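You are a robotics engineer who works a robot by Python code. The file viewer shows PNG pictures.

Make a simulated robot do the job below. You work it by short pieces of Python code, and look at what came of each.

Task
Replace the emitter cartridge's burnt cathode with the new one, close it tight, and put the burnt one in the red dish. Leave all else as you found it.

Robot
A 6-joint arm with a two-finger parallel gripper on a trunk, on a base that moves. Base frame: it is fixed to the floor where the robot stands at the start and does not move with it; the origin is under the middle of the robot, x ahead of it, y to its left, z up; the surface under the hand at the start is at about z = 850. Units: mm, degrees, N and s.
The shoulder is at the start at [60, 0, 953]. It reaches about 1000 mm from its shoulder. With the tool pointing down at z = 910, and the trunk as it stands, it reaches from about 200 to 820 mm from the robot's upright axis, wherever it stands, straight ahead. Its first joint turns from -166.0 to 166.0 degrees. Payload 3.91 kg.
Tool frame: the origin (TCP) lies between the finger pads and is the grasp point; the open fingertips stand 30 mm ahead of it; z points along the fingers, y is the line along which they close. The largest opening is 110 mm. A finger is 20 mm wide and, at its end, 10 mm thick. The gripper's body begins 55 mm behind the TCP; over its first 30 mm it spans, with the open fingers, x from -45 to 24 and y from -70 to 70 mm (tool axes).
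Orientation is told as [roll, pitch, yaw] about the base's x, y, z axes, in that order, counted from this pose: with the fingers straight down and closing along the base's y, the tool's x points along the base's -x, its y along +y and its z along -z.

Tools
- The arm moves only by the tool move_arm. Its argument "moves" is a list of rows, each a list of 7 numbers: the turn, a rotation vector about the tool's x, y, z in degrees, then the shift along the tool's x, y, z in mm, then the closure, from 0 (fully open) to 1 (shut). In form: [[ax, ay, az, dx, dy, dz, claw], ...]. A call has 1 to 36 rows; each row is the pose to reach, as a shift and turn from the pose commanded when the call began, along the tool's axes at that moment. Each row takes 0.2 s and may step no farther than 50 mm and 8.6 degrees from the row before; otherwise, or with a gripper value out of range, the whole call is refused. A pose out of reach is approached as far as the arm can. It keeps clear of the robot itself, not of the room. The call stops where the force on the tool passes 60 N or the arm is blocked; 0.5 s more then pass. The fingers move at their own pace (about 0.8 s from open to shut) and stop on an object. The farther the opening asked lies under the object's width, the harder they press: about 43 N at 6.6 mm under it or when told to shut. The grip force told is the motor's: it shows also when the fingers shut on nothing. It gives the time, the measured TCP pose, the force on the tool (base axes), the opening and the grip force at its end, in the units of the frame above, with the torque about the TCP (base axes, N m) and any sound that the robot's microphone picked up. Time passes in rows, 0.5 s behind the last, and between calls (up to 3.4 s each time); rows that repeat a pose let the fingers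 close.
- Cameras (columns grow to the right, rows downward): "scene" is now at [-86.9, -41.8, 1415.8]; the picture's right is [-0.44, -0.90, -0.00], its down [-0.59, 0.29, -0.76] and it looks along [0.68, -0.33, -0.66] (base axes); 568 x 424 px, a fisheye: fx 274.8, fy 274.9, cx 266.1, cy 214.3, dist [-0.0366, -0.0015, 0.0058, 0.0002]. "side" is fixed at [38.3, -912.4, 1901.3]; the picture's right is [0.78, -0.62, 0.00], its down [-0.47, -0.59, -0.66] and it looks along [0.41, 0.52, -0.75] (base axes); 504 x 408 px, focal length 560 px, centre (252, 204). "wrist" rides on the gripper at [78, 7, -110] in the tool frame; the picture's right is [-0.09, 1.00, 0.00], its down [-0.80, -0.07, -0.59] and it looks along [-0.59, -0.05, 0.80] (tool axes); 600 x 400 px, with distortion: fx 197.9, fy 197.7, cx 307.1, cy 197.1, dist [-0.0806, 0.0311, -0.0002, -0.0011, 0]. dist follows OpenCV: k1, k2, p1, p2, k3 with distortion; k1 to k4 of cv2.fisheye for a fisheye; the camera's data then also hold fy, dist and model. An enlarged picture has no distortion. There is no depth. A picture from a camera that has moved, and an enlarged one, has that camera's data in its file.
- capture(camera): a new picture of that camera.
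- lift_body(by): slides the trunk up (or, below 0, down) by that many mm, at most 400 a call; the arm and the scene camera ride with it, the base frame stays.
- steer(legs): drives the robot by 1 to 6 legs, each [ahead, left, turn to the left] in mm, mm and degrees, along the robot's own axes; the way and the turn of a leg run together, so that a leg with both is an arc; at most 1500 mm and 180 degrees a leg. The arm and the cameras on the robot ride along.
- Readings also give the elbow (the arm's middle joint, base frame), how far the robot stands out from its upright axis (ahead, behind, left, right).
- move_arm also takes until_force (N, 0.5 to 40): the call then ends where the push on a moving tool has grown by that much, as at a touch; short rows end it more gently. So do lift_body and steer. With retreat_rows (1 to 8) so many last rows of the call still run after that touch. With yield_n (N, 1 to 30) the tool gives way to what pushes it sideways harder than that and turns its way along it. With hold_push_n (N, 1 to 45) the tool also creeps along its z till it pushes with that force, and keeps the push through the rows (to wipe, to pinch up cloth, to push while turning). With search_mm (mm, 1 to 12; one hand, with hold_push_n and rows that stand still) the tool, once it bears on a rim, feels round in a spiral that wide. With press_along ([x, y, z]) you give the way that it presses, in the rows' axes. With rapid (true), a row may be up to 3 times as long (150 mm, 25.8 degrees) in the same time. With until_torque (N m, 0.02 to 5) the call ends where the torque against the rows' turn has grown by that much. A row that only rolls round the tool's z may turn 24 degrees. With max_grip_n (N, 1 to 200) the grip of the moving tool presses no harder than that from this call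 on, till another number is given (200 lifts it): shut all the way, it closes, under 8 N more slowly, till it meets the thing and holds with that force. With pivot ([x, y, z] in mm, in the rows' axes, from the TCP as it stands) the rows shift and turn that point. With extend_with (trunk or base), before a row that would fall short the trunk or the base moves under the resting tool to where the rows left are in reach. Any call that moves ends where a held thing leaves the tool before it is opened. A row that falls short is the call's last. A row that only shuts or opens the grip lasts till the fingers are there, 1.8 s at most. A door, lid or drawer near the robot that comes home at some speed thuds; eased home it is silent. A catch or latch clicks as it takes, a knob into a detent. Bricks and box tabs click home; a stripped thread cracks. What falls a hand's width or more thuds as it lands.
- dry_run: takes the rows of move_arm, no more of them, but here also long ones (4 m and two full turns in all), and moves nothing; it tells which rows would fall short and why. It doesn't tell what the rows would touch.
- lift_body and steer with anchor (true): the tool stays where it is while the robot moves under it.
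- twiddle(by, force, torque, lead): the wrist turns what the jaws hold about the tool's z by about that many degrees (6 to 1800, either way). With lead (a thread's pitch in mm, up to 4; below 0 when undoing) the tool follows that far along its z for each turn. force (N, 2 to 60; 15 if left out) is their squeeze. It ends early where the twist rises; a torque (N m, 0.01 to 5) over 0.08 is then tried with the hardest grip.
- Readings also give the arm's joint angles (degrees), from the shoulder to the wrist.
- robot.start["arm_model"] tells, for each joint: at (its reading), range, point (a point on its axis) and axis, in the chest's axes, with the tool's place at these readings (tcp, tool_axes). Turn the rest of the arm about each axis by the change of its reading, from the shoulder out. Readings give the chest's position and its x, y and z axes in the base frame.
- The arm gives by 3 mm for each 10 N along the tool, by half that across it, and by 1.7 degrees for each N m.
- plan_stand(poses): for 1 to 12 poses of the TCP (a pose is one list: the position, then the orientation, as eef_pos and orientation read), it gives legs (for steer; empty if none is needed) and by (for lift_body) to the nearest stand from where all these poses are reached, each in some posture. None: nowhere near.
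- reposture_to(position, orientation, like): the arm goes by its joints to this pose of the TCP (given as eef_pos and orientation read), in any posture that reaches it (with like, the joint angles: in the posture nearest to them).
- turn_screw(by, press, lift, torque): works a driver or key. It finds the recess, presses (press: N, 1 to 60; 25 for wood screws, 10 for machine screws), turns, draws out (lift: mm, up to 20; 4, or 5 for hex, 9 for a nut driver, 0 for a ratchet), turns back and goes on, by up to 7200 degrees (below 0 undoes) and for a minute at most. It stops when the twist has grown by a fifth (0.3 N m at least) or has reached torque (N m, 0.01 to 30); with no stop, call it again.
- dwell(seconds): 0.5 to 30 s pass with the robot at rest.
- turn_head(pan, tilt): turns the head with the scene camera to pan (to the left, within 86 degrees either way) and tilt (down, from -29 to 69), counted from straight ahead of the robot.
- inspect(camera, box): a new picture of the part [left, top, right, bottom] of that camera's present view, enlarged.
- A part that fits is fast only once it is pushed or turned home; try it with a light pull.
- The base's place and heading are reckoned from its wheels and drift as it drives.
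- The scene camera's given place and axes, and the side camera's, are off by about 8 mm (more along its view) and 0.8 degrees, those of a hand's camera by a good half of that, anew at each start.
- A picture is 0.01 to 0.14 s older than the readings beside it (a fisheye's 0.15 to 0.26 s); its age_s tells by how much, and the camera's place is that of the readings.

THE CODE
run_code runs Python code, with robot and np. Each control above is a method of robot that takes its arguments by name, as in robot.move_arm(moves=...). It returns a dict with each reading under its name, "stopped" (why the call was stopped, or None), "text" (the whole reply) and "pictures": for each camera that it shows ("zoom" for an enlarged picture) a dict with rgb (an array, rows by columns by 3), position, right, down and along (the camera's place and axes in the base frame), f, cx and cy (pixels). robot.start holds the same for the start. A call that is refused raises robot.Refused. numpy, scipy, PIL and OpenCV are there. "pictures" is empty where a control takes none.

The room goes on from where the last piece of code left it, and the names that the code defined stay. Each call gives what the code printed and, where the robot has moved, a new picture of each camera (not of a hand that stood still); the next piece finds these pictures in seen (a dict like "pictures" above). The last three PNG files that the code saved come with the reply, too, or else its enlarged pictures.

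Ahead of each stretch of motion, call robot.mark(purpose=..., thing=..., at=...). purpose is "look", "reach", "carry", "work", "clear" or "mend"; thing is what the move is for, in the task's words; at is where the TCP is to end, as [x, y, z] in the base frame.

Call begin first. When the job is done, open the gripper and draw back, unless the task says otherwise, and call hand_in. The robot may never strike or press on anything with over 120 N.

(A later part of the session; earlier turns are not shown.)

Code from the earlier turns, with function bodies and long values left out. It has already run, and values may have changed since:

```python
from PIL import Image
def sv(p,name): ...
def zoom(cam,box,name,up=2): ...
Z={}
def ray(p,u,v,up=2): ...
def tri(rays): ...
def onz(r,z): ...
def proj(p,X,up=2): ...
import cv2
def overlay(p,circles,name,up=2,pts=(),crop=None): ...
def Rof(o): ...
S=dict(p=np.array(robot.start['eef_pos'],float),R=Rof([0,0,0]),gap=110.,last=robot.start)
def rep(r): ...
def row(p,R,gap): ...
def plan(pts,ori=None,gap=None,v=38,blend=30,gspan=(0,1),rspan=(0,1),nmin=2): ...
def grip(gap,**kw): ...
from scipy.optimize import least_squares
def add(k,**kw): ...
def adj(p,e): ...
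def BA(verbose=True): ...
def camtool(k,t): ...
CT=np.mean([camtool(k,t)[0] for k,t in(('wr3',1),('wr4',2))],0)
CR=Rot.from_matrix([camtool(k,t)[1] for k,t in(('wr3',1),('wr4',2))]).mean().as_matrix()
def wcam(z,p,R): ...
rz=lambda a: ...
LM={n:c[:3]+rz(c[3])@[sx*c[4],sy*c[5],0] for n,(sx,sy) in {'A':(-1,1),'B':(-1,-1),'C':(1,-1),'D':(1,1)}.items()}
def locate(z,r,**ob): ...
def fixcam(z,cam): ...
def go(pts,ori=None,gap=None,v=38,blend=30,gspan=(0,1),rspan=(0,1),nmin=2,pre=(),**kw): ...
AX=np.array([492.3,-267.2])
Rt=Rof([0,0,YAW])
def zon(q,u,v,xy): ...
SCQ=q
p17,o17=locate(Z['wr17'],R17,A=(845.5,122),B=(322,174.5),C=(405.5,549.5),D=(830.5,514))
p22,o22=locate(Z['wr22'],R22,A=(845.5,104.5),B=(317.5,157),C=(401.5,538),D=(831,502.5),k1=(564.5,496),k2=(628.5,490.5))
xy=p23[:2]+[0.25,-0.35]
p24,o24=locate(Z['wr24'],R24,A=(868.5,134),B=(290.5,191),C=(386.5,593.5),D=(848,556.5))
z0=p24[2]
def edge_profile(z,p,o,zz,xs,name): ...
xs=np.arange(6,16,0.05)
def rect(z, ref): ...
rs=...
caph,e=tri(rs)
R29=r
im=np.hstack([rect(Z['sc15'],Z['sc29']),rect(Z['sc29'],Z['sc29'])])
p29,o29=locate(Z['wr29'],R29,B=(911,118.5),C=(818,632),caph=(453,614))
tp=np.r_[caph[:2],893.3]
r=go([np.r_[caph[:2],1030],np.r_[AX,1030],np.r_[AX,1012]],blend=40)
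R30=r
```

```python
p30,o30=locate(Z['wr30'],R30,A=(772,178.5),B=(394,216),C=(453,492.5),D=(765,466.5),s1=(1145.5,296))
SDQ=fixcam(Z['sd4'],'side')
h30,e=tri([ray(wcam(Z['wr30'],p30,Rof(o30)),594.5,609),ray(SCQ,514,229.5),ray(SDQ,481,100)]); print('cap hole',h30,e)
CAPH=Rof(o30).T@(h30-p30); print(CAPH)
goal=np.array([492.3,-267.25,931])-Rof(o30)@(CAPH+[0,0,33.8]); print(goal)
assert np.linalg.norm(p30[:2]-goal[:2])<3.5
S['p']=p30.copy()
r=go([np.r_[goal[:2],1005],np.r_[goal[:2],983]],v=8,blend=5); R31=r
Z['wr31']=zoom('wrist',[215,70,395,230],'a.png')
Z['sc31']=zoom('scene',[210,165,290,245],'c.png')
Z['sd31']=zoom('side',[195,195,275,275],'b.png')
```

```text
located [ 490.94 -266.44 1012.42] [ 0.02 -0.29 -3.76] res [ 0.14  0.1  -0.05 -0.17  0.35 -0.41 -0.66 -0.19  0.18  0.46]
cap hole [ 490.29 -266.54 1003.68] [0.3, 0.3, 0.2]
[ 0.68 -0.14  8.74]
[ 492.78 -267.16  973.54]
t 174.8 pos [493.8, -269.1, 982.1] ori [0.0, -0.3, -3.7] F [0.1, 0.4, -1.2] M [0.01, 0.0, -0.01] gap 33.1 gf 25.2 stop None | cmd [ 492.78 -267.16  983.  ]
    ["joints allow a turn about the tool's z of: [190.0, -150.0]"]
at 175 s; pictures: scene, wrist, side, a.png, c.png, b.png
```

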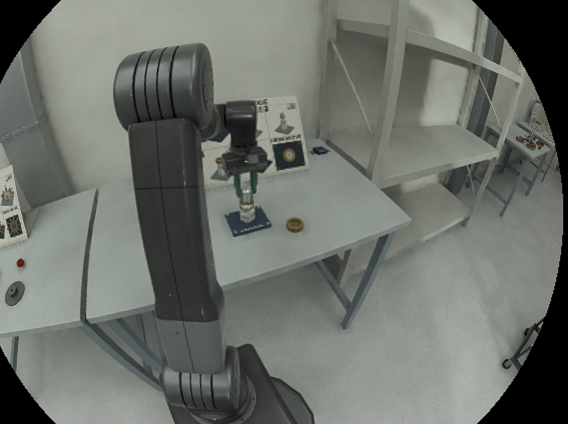

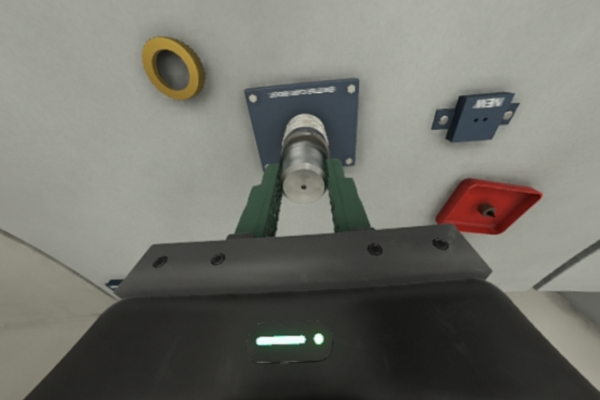

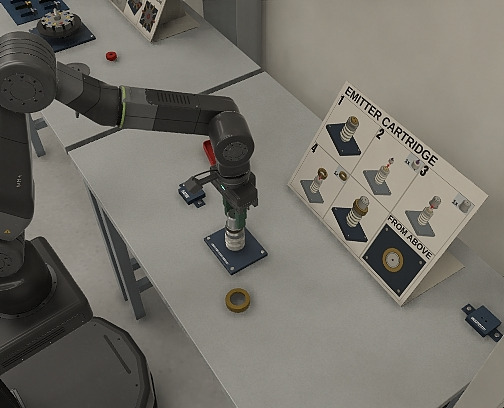

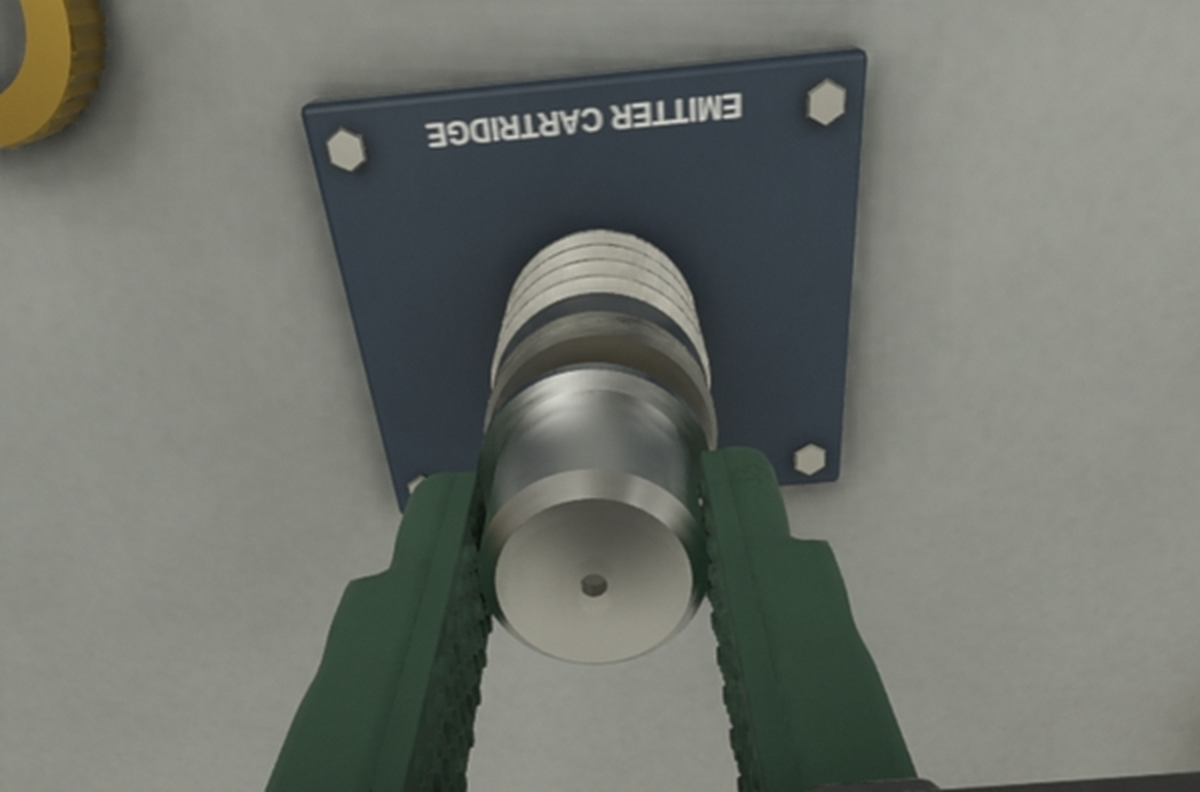

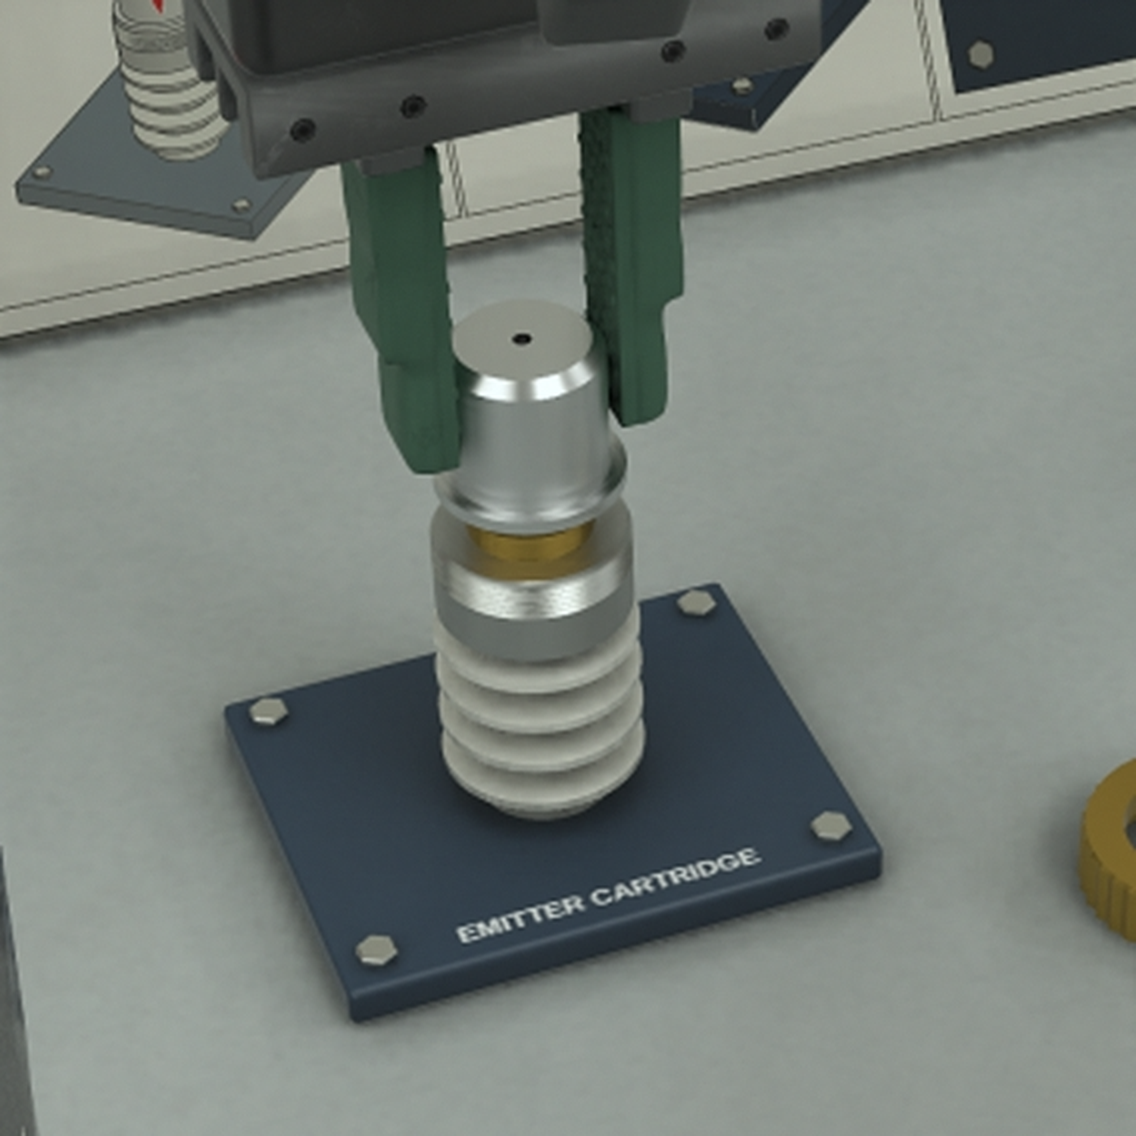

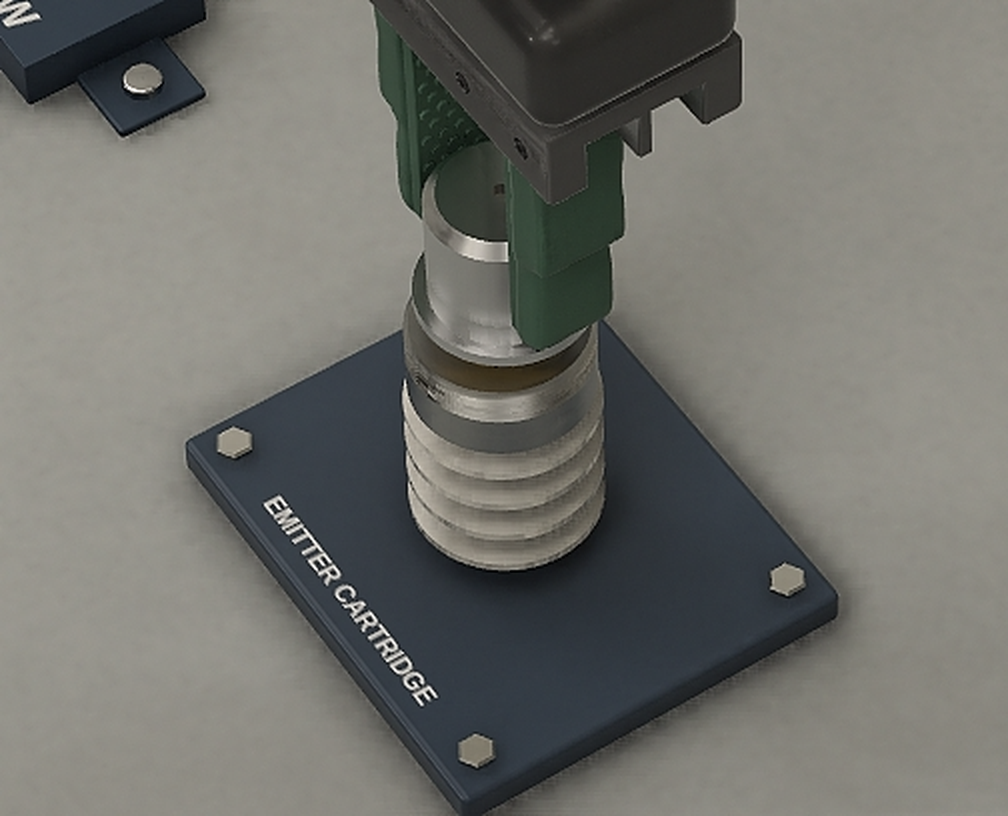

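```python
p31,o31=locate(Z['wr31'],R31,A=(826,101.5),B=(346.5,150),D=(810,459))
err=goal[:2]-p31[:2]; print('err',err, tri([ray(wcam(Z['wr31'],p31,Rof(o31)),594,585.5),ray(SCQ,522,339),ray(SDQ,501,188)]))
assert np.linalg.norm(err)<2.5
S['p']=p31.copy(); xy=p31[:2]+0.65*err
rows=[row(np.r_[xy,z],Rt,0) for z in np.arange(p31[2]-1,969,-1.3)]
r=robot.move_arm(moves=rows,until_force=6); S['p']=np.r_[xy,r['eef_pos'][2]+1]; rep(r); R32=r
Z['wr32']=zoom('wrist',[215,70,395,230],'a.png')
Z['sc32']=zoom('scene',[210,165,290,245],'c.png')
Z['sd32']=zoom('side',[195,195,275,275],'b.png')
```

```text
located [ 493.52 -268.44  984.11] [ 0.02 -0.29 -3.76] res [ 0.35  0.65 -0.56 -0.74  0.36  0.26]
err [-0.74  1.28] (array([ 493.19, -268.3 ,  975.26]), [0.4, 0.6, 0.2])
t 177.4 pos [494.1, -266.6, 972.0] ori [0.0, -0.3, -3.7] F [0.1, 0.7, -0.3] M [-0.01, -0.04, 0.0] gap 33.1 gf 25.6 stop stopped in row 11: the force on the tool changed by as much as was asked; the commanded pose now lies on the row's line, as far along as the tool got | cmd [ 493.04 -267.61  973.  ]
    ["joints allow a turn about the tool's z of: [190.0, -150.0]", "stopped in row 11: the force on the tool changed by as much as was asked; the commanded pose now lies on the row's line, as far along as the tool got"]
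at 177 s; pictures: scene, wrist, side, a.png, c.png, b.png
```

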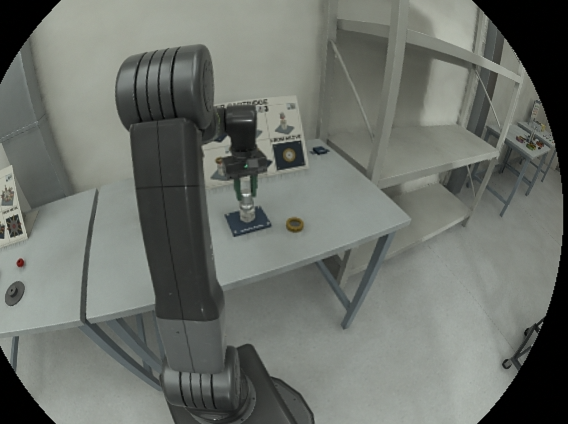

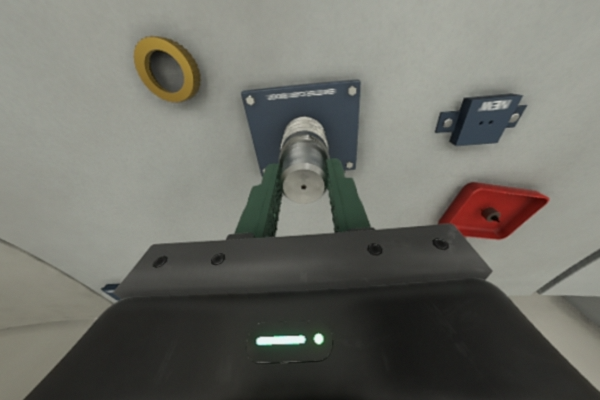

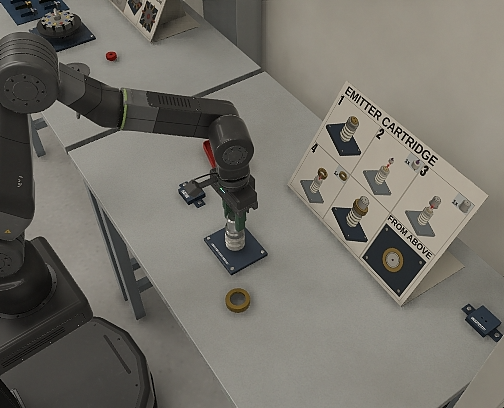

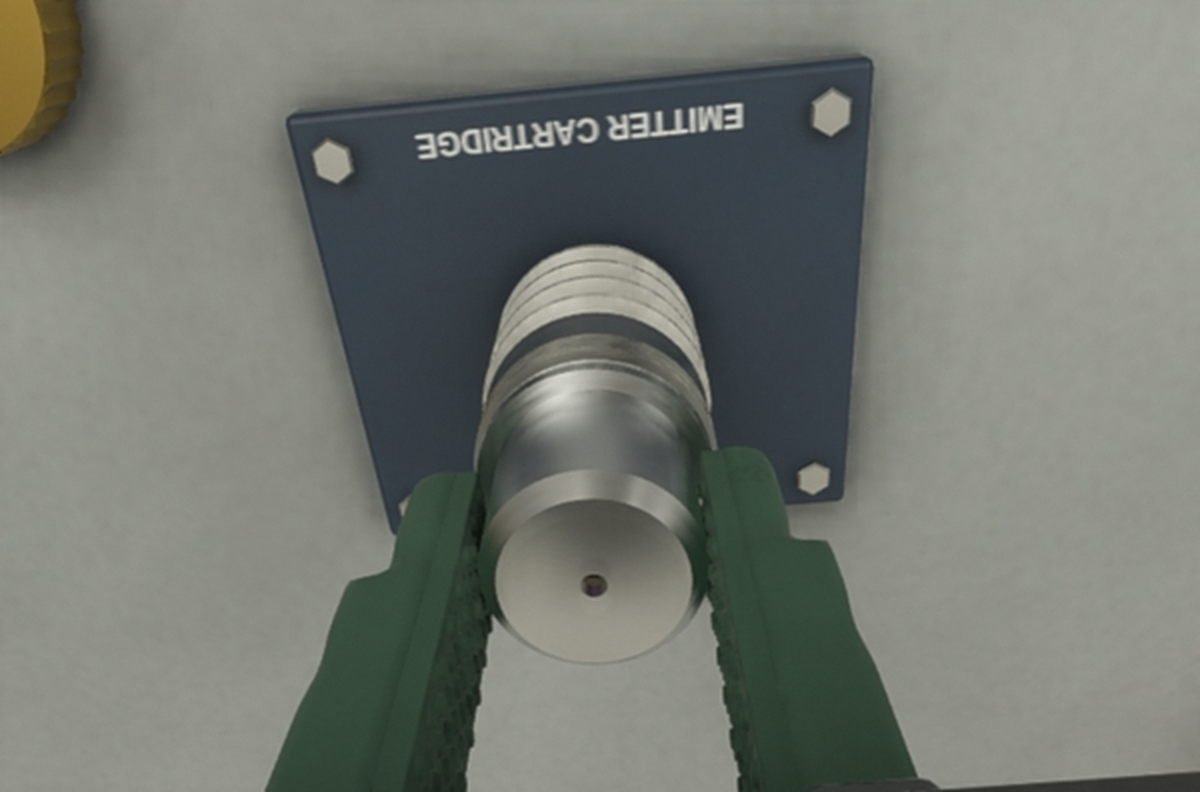

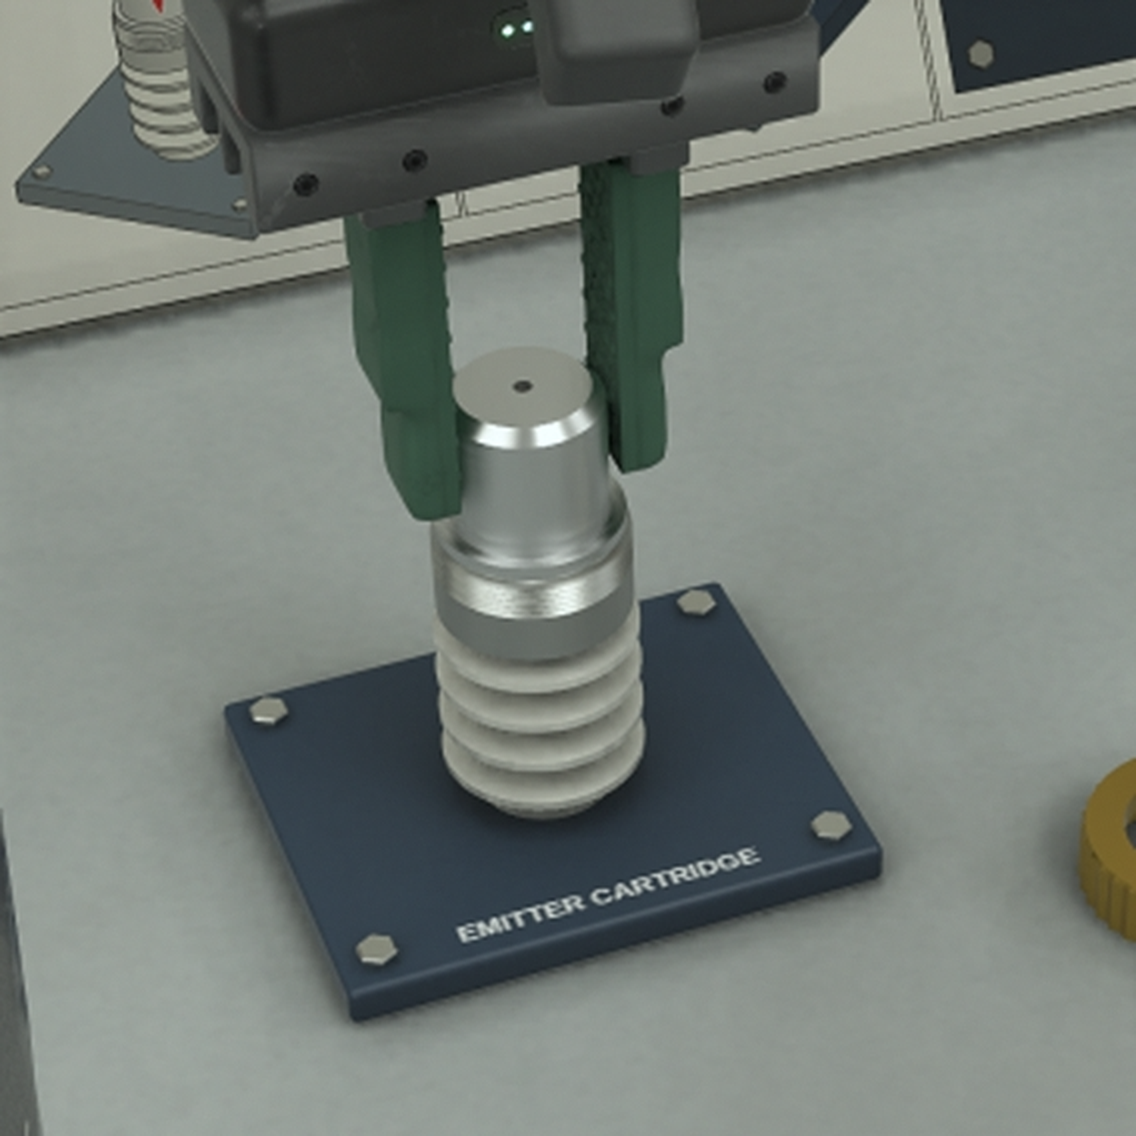

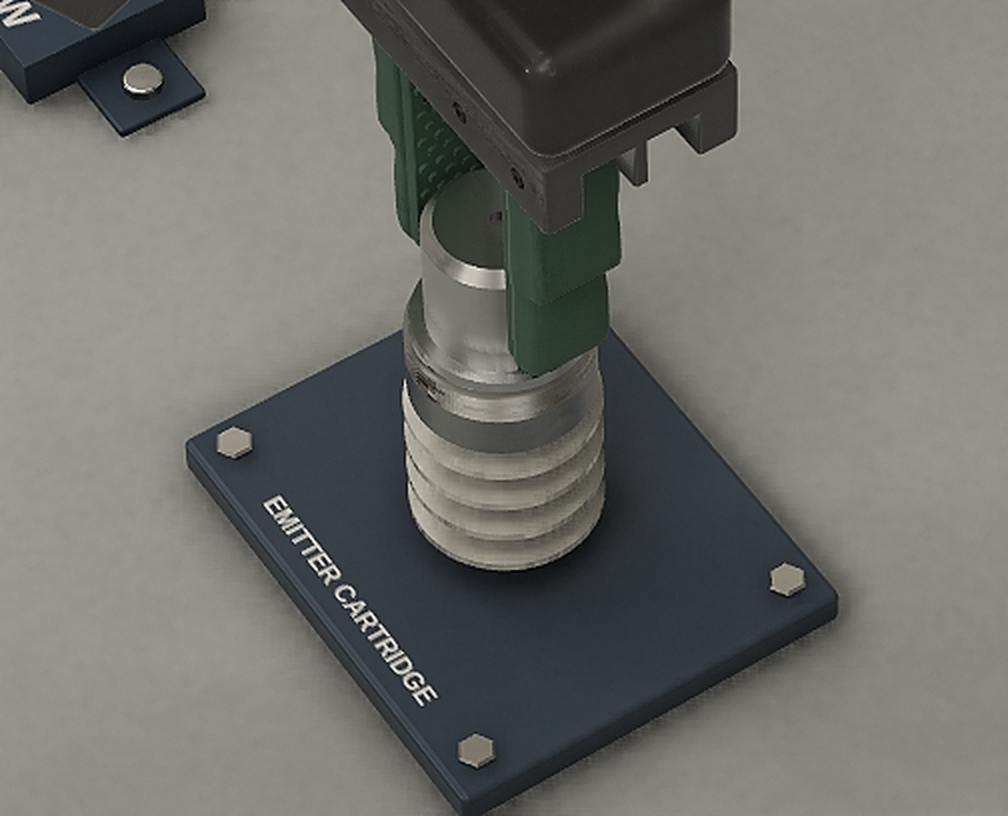

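```python
p32,o32=locate(Z['wr32'],R32,A=(831.5,111.5),B=(333,161.5),D=(814,479))
S['p']=p32.copy()
rc=onz(ray(fixcam(Z['sd29'],'side'),420.5,704),864.6); print('ring',rc)
assert np.linalg.norm(rc[:2]-[410,-385])<4
robot.mark(purpose='clear',thing="the cartridge's cap",at=[492.3,-267.2,1015])
grip(48)
robot.mark(purpose='reach',thing="the cartridge's ring nut",at=[float(rc[0]),float(rc[1]),883.5])
r=go([np.r_[p32[:2],1024],np.r_[rc[:2],1024],np.r_[rc[:2],887]],gap=70,blend=35,gspan=(.1,.6)); R33=r
Z['wr33']=zoom('wrist',[225,110,395,250],'a.png')
Z['sc33']=zoom('scene',[265,190,325,250],'c.png')
Z['sd33']=zoom('side',[205,265,270,325],'b.png')
```

```text
located [ 493.18 -267.57  974.12] [-0.01 -0.28 -3.75] res [ 0.45  0.73 -0.83 -0.64  0.26 -0.02]
ring [ 410.31 -384.6   864.6 ]
t 178.0 pos [494.6, -266.1, 972.2] ori [0.0, -0.3, -3.7] F [0.2, -0.1, -1.1] M [-0.02, 0.03, 0.0] gap 48.0 gf 0.1 stop None | cmd [ 493.18 -267.57  974.12]
    ['mean force: [-0.29, 0.16, -0.4]', "joints allow a turn about the tool's z of: [190.0, -150.0]"]
t 180.6 pos [409.8, -384.3, 887.0] ori [0.1, -0.2, -3.7] F [0.4, 0.5, 0.5] M [-0.04, 0.01, 0.01] gap 71.1 gf 0.1 stop None | cmd [ 410.31 -384.6   887.  ]
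    ["joints allow a turn about the tool's z of: [210.0, -130.0]"]
at 181 s; pictures: scene, wrist, side, a.png, c.png, b.png
```

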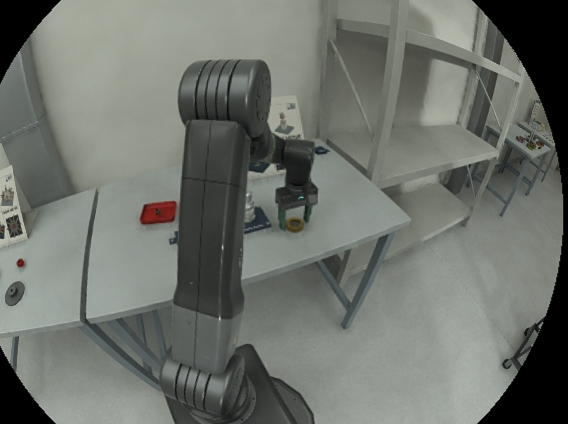

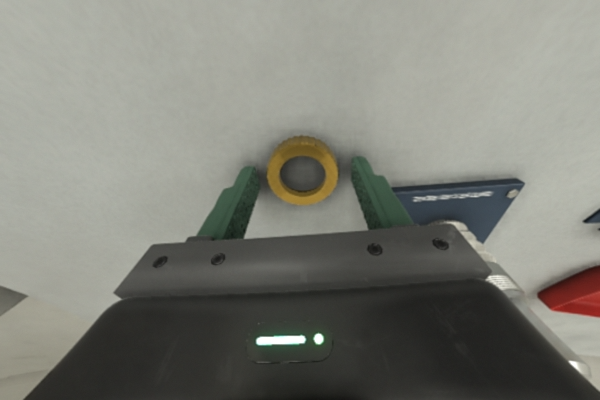

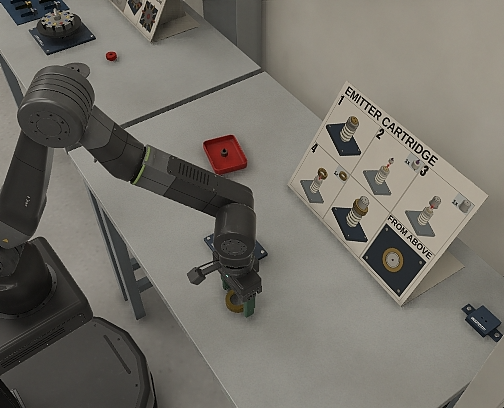

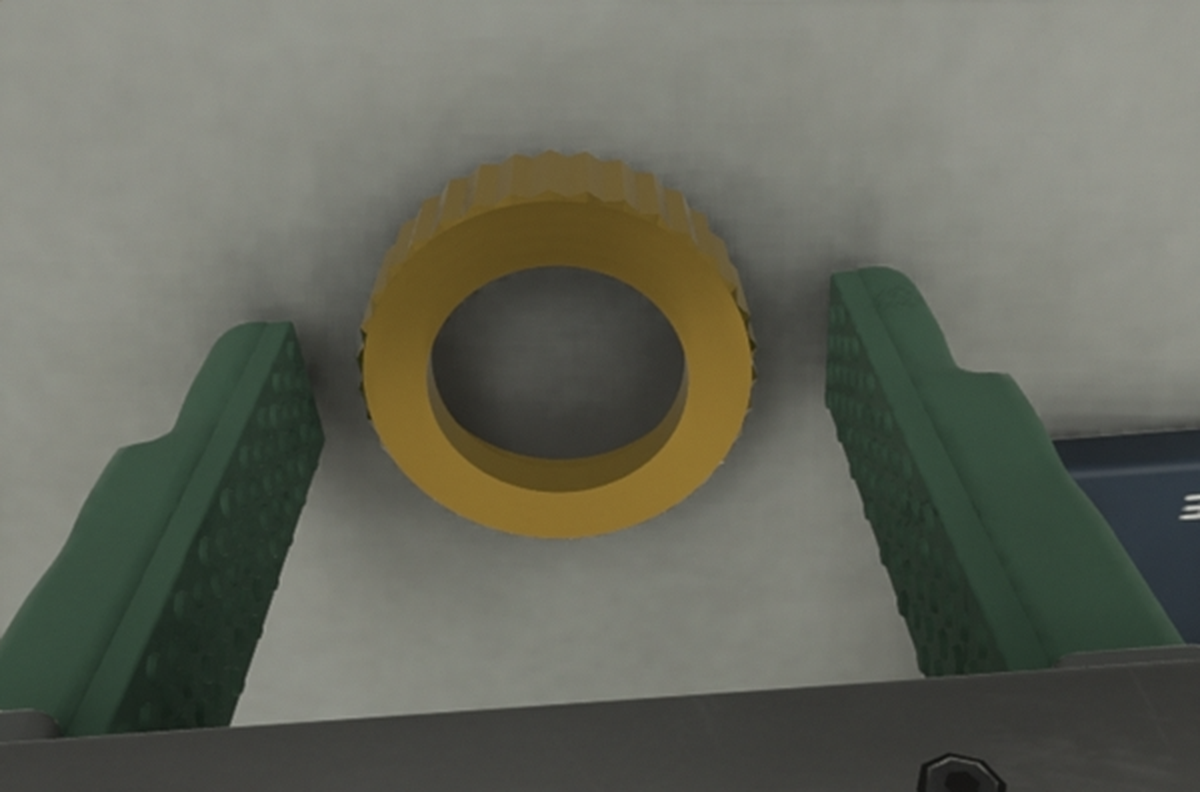

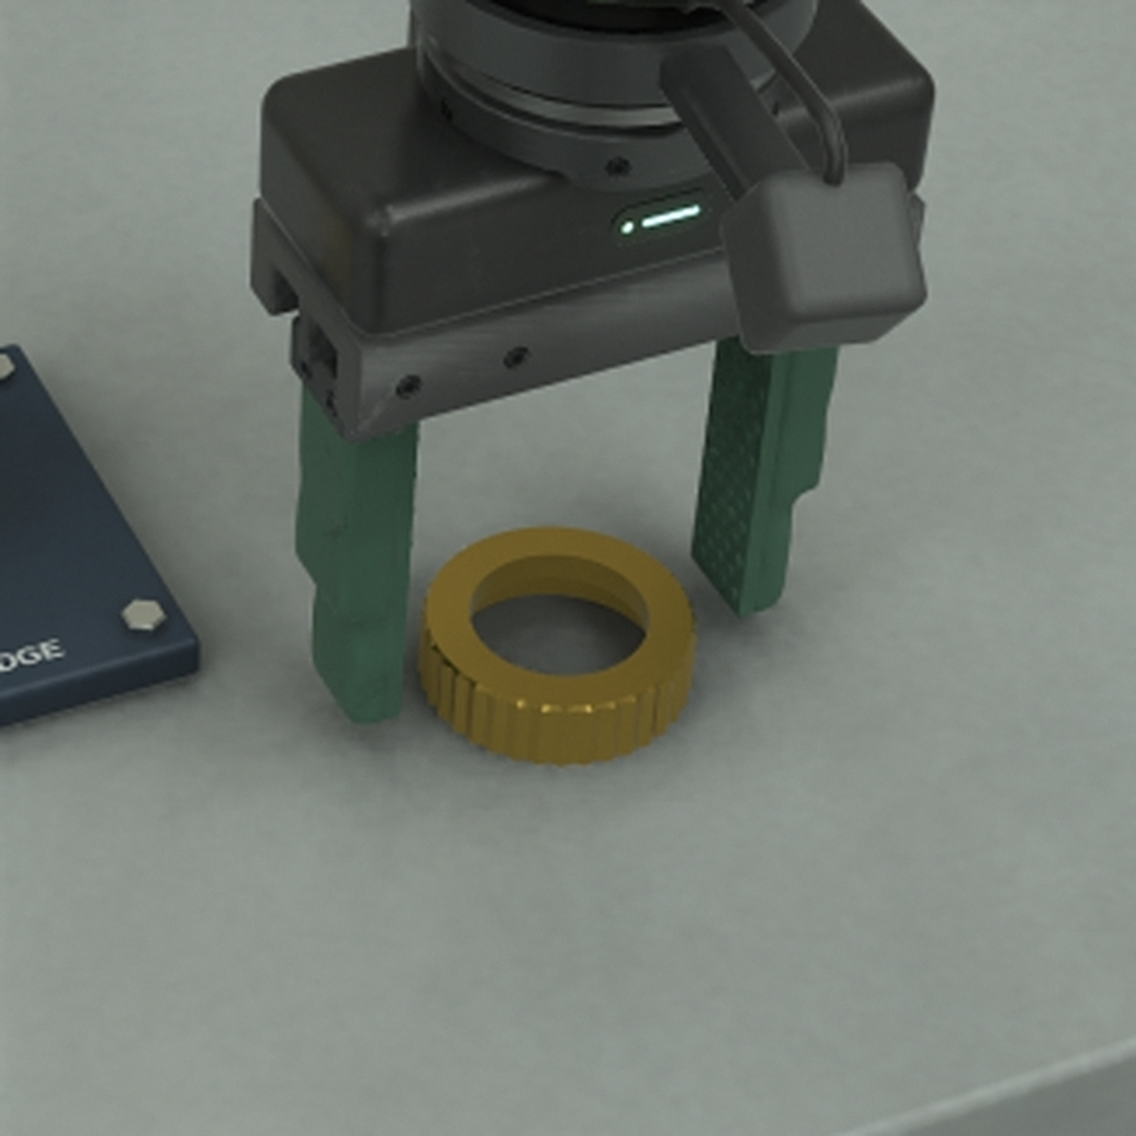

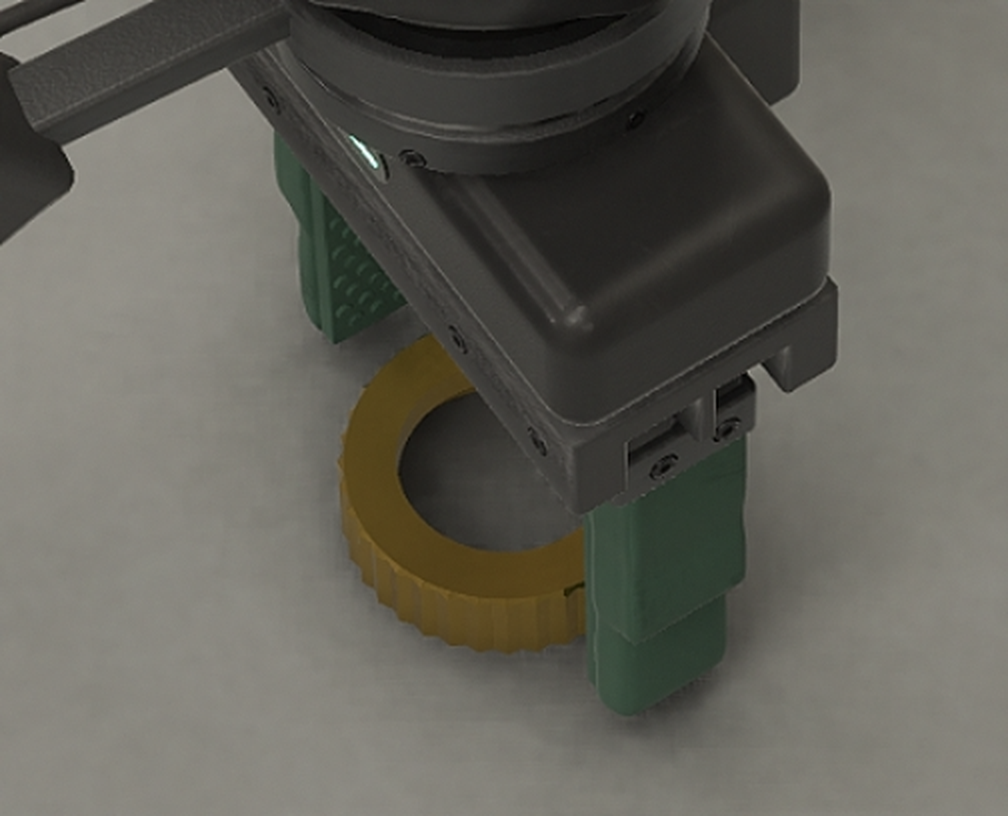

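```python
def tcam(z):
    q=dict(z); q['position']=CT; q['right'],q['down'],q['along']=CR.T; return q
def ringfit(z,x0,ri=None,ro=None,name=None,arc=(0,360)):
    q=tcam(z); g=z['rgb'].astype(np.float32); x=np.array(x0,float)
    for it in range(3):
        pts=[]
        for kind,rad in((0,x[3]),(1,x[4])):
            for a in np.radians(np.arange(arc[0],arc[1],6)):
                if kind==1 and not (np.cos(a)<-0.55): continue
                rr=rad+np.arange(-1.5,1.51,0.05)/(1+it*.5)
                uv=np.array([proj(q,[x[0]+r_*np.cos(a),x[1]+r_*np.sin(a),x[2]],1) for r_ in rr],np.float32)
                v=cv2.remap(g,uv[:,0][None],uv[:,1][None],cv2.INTER_CUBIC)[0]
                gr=np.linalg.norm(np.gradient(v,axis=0),axis=1); w=np.clip(gr-.6*gr.max(),0,None)
                pts.append((kind,(uv*w[:,None]).sum(0)/w.sum()))
        def res(y):
            r=[np.linalg.norm(onz(ray(q,*uv,up=1),y[2])[:2]-y[:2])-y[3+k] for k,uv in pts]
            return np.r_[r,(y[3]-ri)*30 if ri else (y[2]-x0[2])*30,(y[4]-ro)*30 if ro else 0]
        so=least_squares(res,x,loss='soft_l1',f_scale=.1); x=so.x
    if name: overlay(q,[(x[0],x[1],x[2],x[3]),(x[0],x[1],x[2],x[4])],name)
    print('ring in hand',x,'rms',np.std(so.fun).round(3)); return x
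a10=ringfit(Z['wr10'],[1.2,0,20.7,17.2,26])
a33=ringfit(Z['wr33'],[2,-.8,21,a10[3],a10[4]],a10[3],a10[4],'a.png')
```

```text
ring in hand [ 0.44 -0.1  20.7  17.23 25.5 ] rms 0.135
ring in hand [ 0.71 -0.97 22.03 17.23 25.5 ] rms 0.1
at 181 s; pictures: a.png
```

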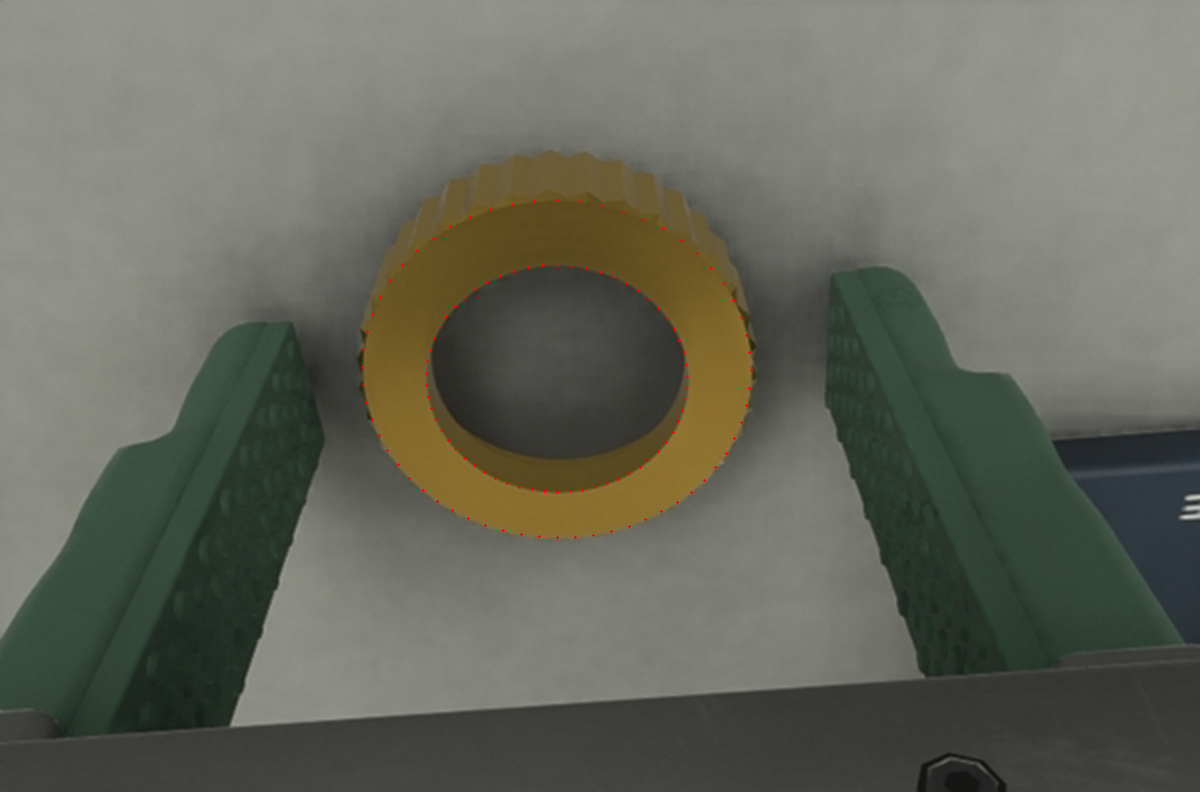

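```python
S['p']=np.r_[rc[:2],864.6]-Rof(R33['orientation'])@a33[:3]
tp=S['p']+Rt@[0.55,-0.75,3.0]
r=robot.move_arm(moves=[row(tp,Rt,61),row(tp,Rt,0)],max_grip_n=25); S.update(p=tp,R=Rt,gap=0); rep(r)
assert 50<r['finger_gap']<54
S['R']=Rof([0.05,-0.22,-3.72])
robot.mark(purpose='carry',thing="the cartridge's ring nut, onto the cartridge",at=[492.3,-267.2,965])
r=go([np.r_[tp[:2],1025],np.r_[AX,1025],np.r_[AX,1005]],ori=[0,0,110],blend=45,rspan=(.1,1)); R34=r
Z['wr34']=zoom('wrist',[215,50,395,230],'a.png')
Z['wr34z']=zoom('wrist',[225,110,395,250],'d.png')
a34=ringfit(Z['wr34z'],[0,0,19,a10[3],a10[4]],a10[3],a10[4])
Z['sc34']=zoom('scene',[210,165,290,245],'c.png')
Z['sd34']=zoom('side',[195,195,275,275],'b.png')
Z['wr34']=zoom('wrist',[215,50,395,230],'a.png')
```

```text
t 181.9 pos [411.7, -384.6, 883.1] ori [-0.2, -0.1, -3.7] F [0.2, 0.4, 2.7] M [0.12, -0.09, 0.01] gap 51.7 gf 20.3 stop None | cmd [ 410.4  -384.42  883.64]
    ["joints allow a turn about the tool's z of: [210.0, -130.0]"]
t 185.9 pos [494.1, -267.3, 1003.8] ori [-0.1, 0.1, 109.8] F [-0.6, -0.5, 0.0] M [0.02, 0.01, 0.01] gap 51.8 gf 25.4 stop None | cmd [ 492.3 -267.2 1005. ]
    ["joints allow a turn about the tool's z of: [300.0, -30.0]"]
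ring in hand [ 0.41 -0.1  20.31 17.23 25.5 ] rms 0.131
at 186 s; pictures: scene, wrist, side, c.png, b.png, a.png
```

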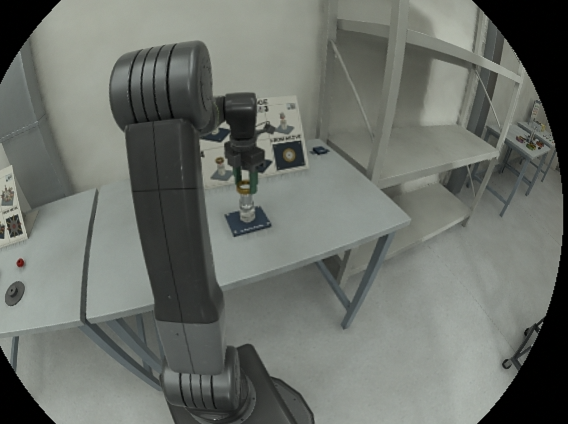

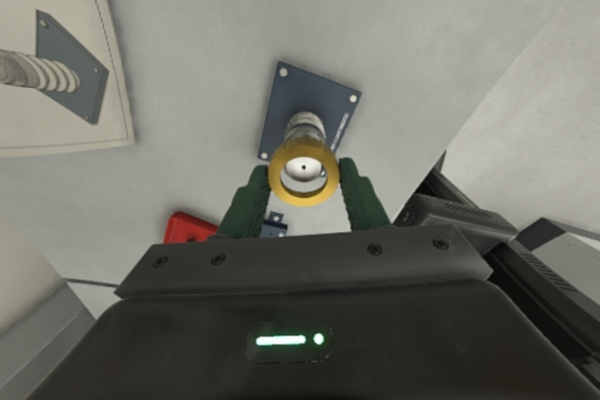

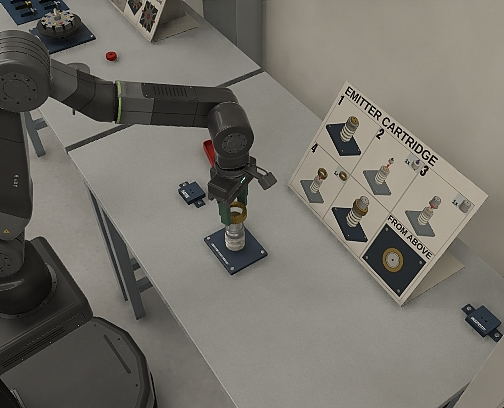

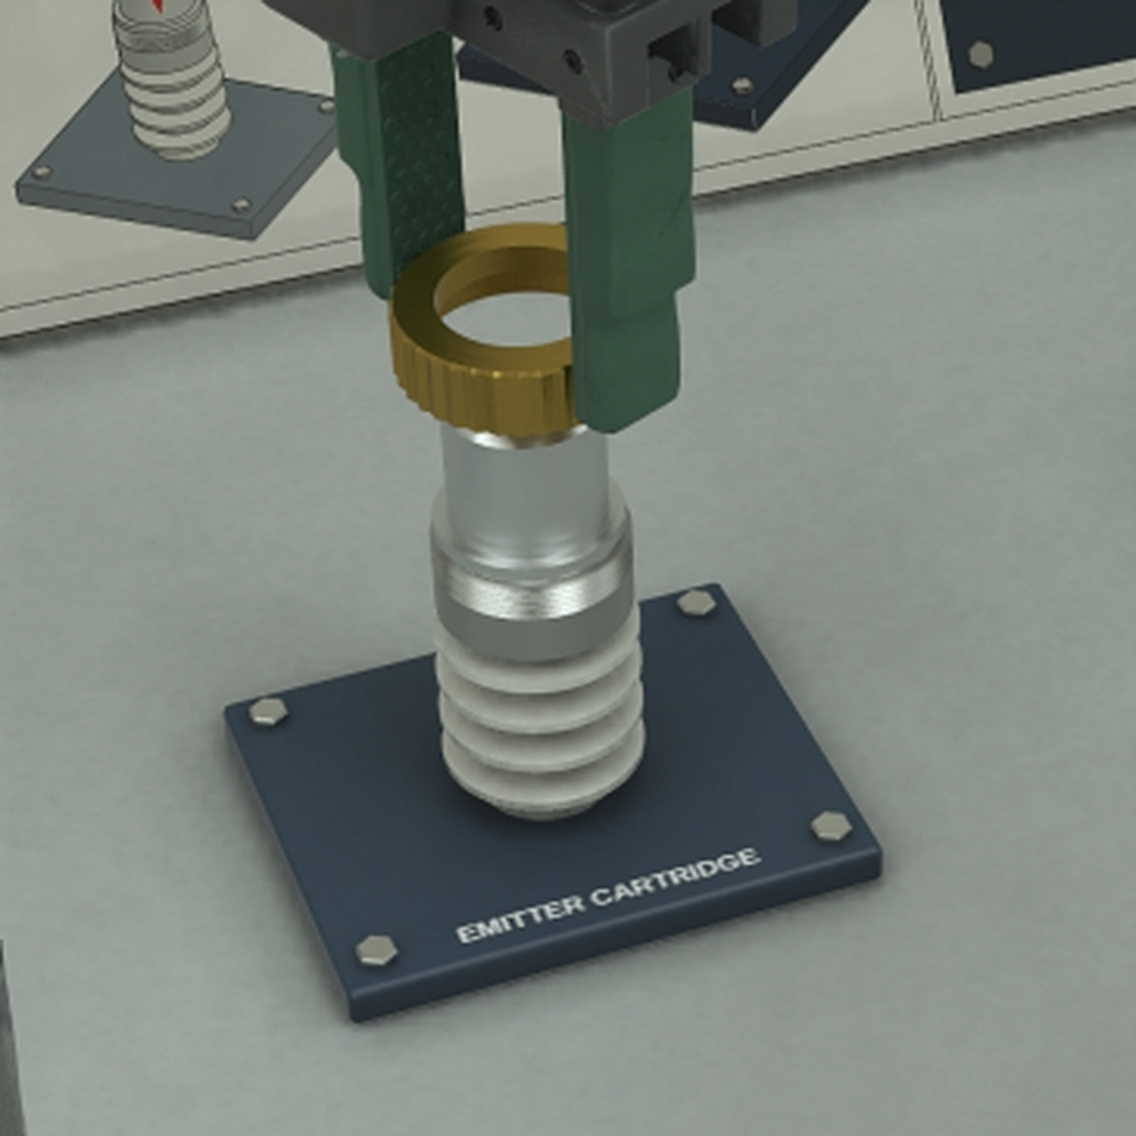

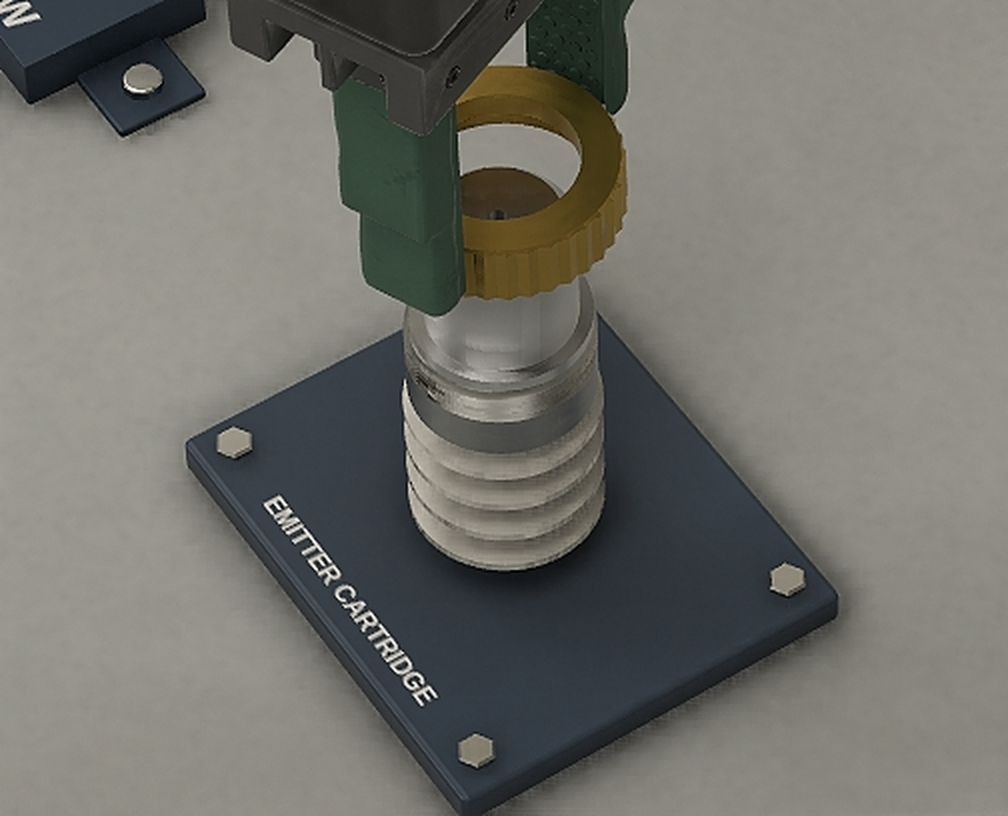

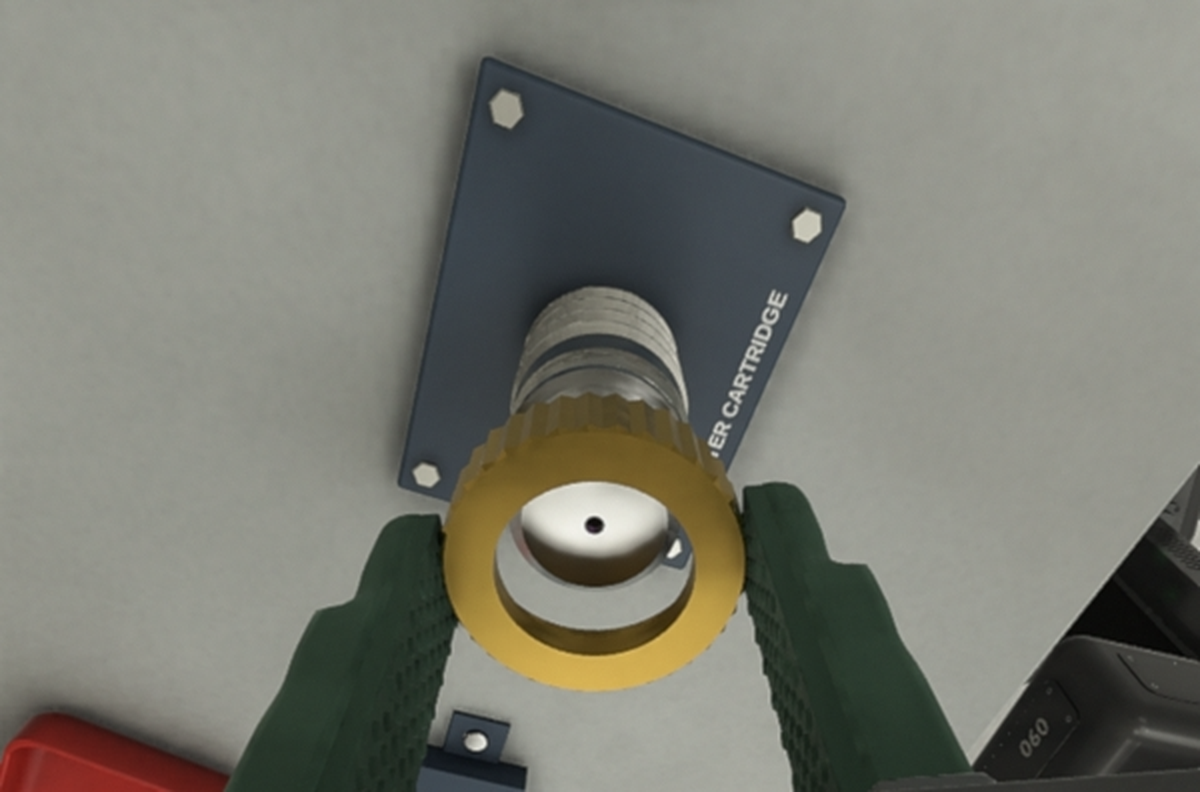

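```python
p34,o34=locate(Z['wr34'],R34,C=(506,108.5),B=(807,225),D=(426,475),s1=(476,741))
q=wcam(Z['wr34'],p34,Rof(o34)); print('cap hole',onz(ray(q,594.5,525),964.8))
rt=p34+Rof(o34)@a34[:3]; print('ring top',rt)
cs=[(rt[0],rt[1],rt[2],17.23),(rt[0],rt[1],rt[2],25.5),(rt[0],rt[1],rt[2]-14,26.3)]
q=dict(SCQ);q['rgb']=Z['sc34']['rgb']; overlay(q,cs,'a.png',up=6,crop=(1100,600,2100,1400))
q=dict(SDQ);q['rgb']=Z['sd34']['rgb']; overlay(q,cs,'b.png',up=6,crop=(1000,150,2000,950))
```

```text
located [ 492.91 -267.64 1004.67] [ -0.08   0.07 109.67] res [ 0.69 -0.04  0.24  0.28 -0.06 -0.66 -1.07  0.61]
cap hole [ 493.09 -267.21  964.8 ]
ring top [ 493.18 -268.    984.36]
at 186 s; pictures: a.png, b.png
```

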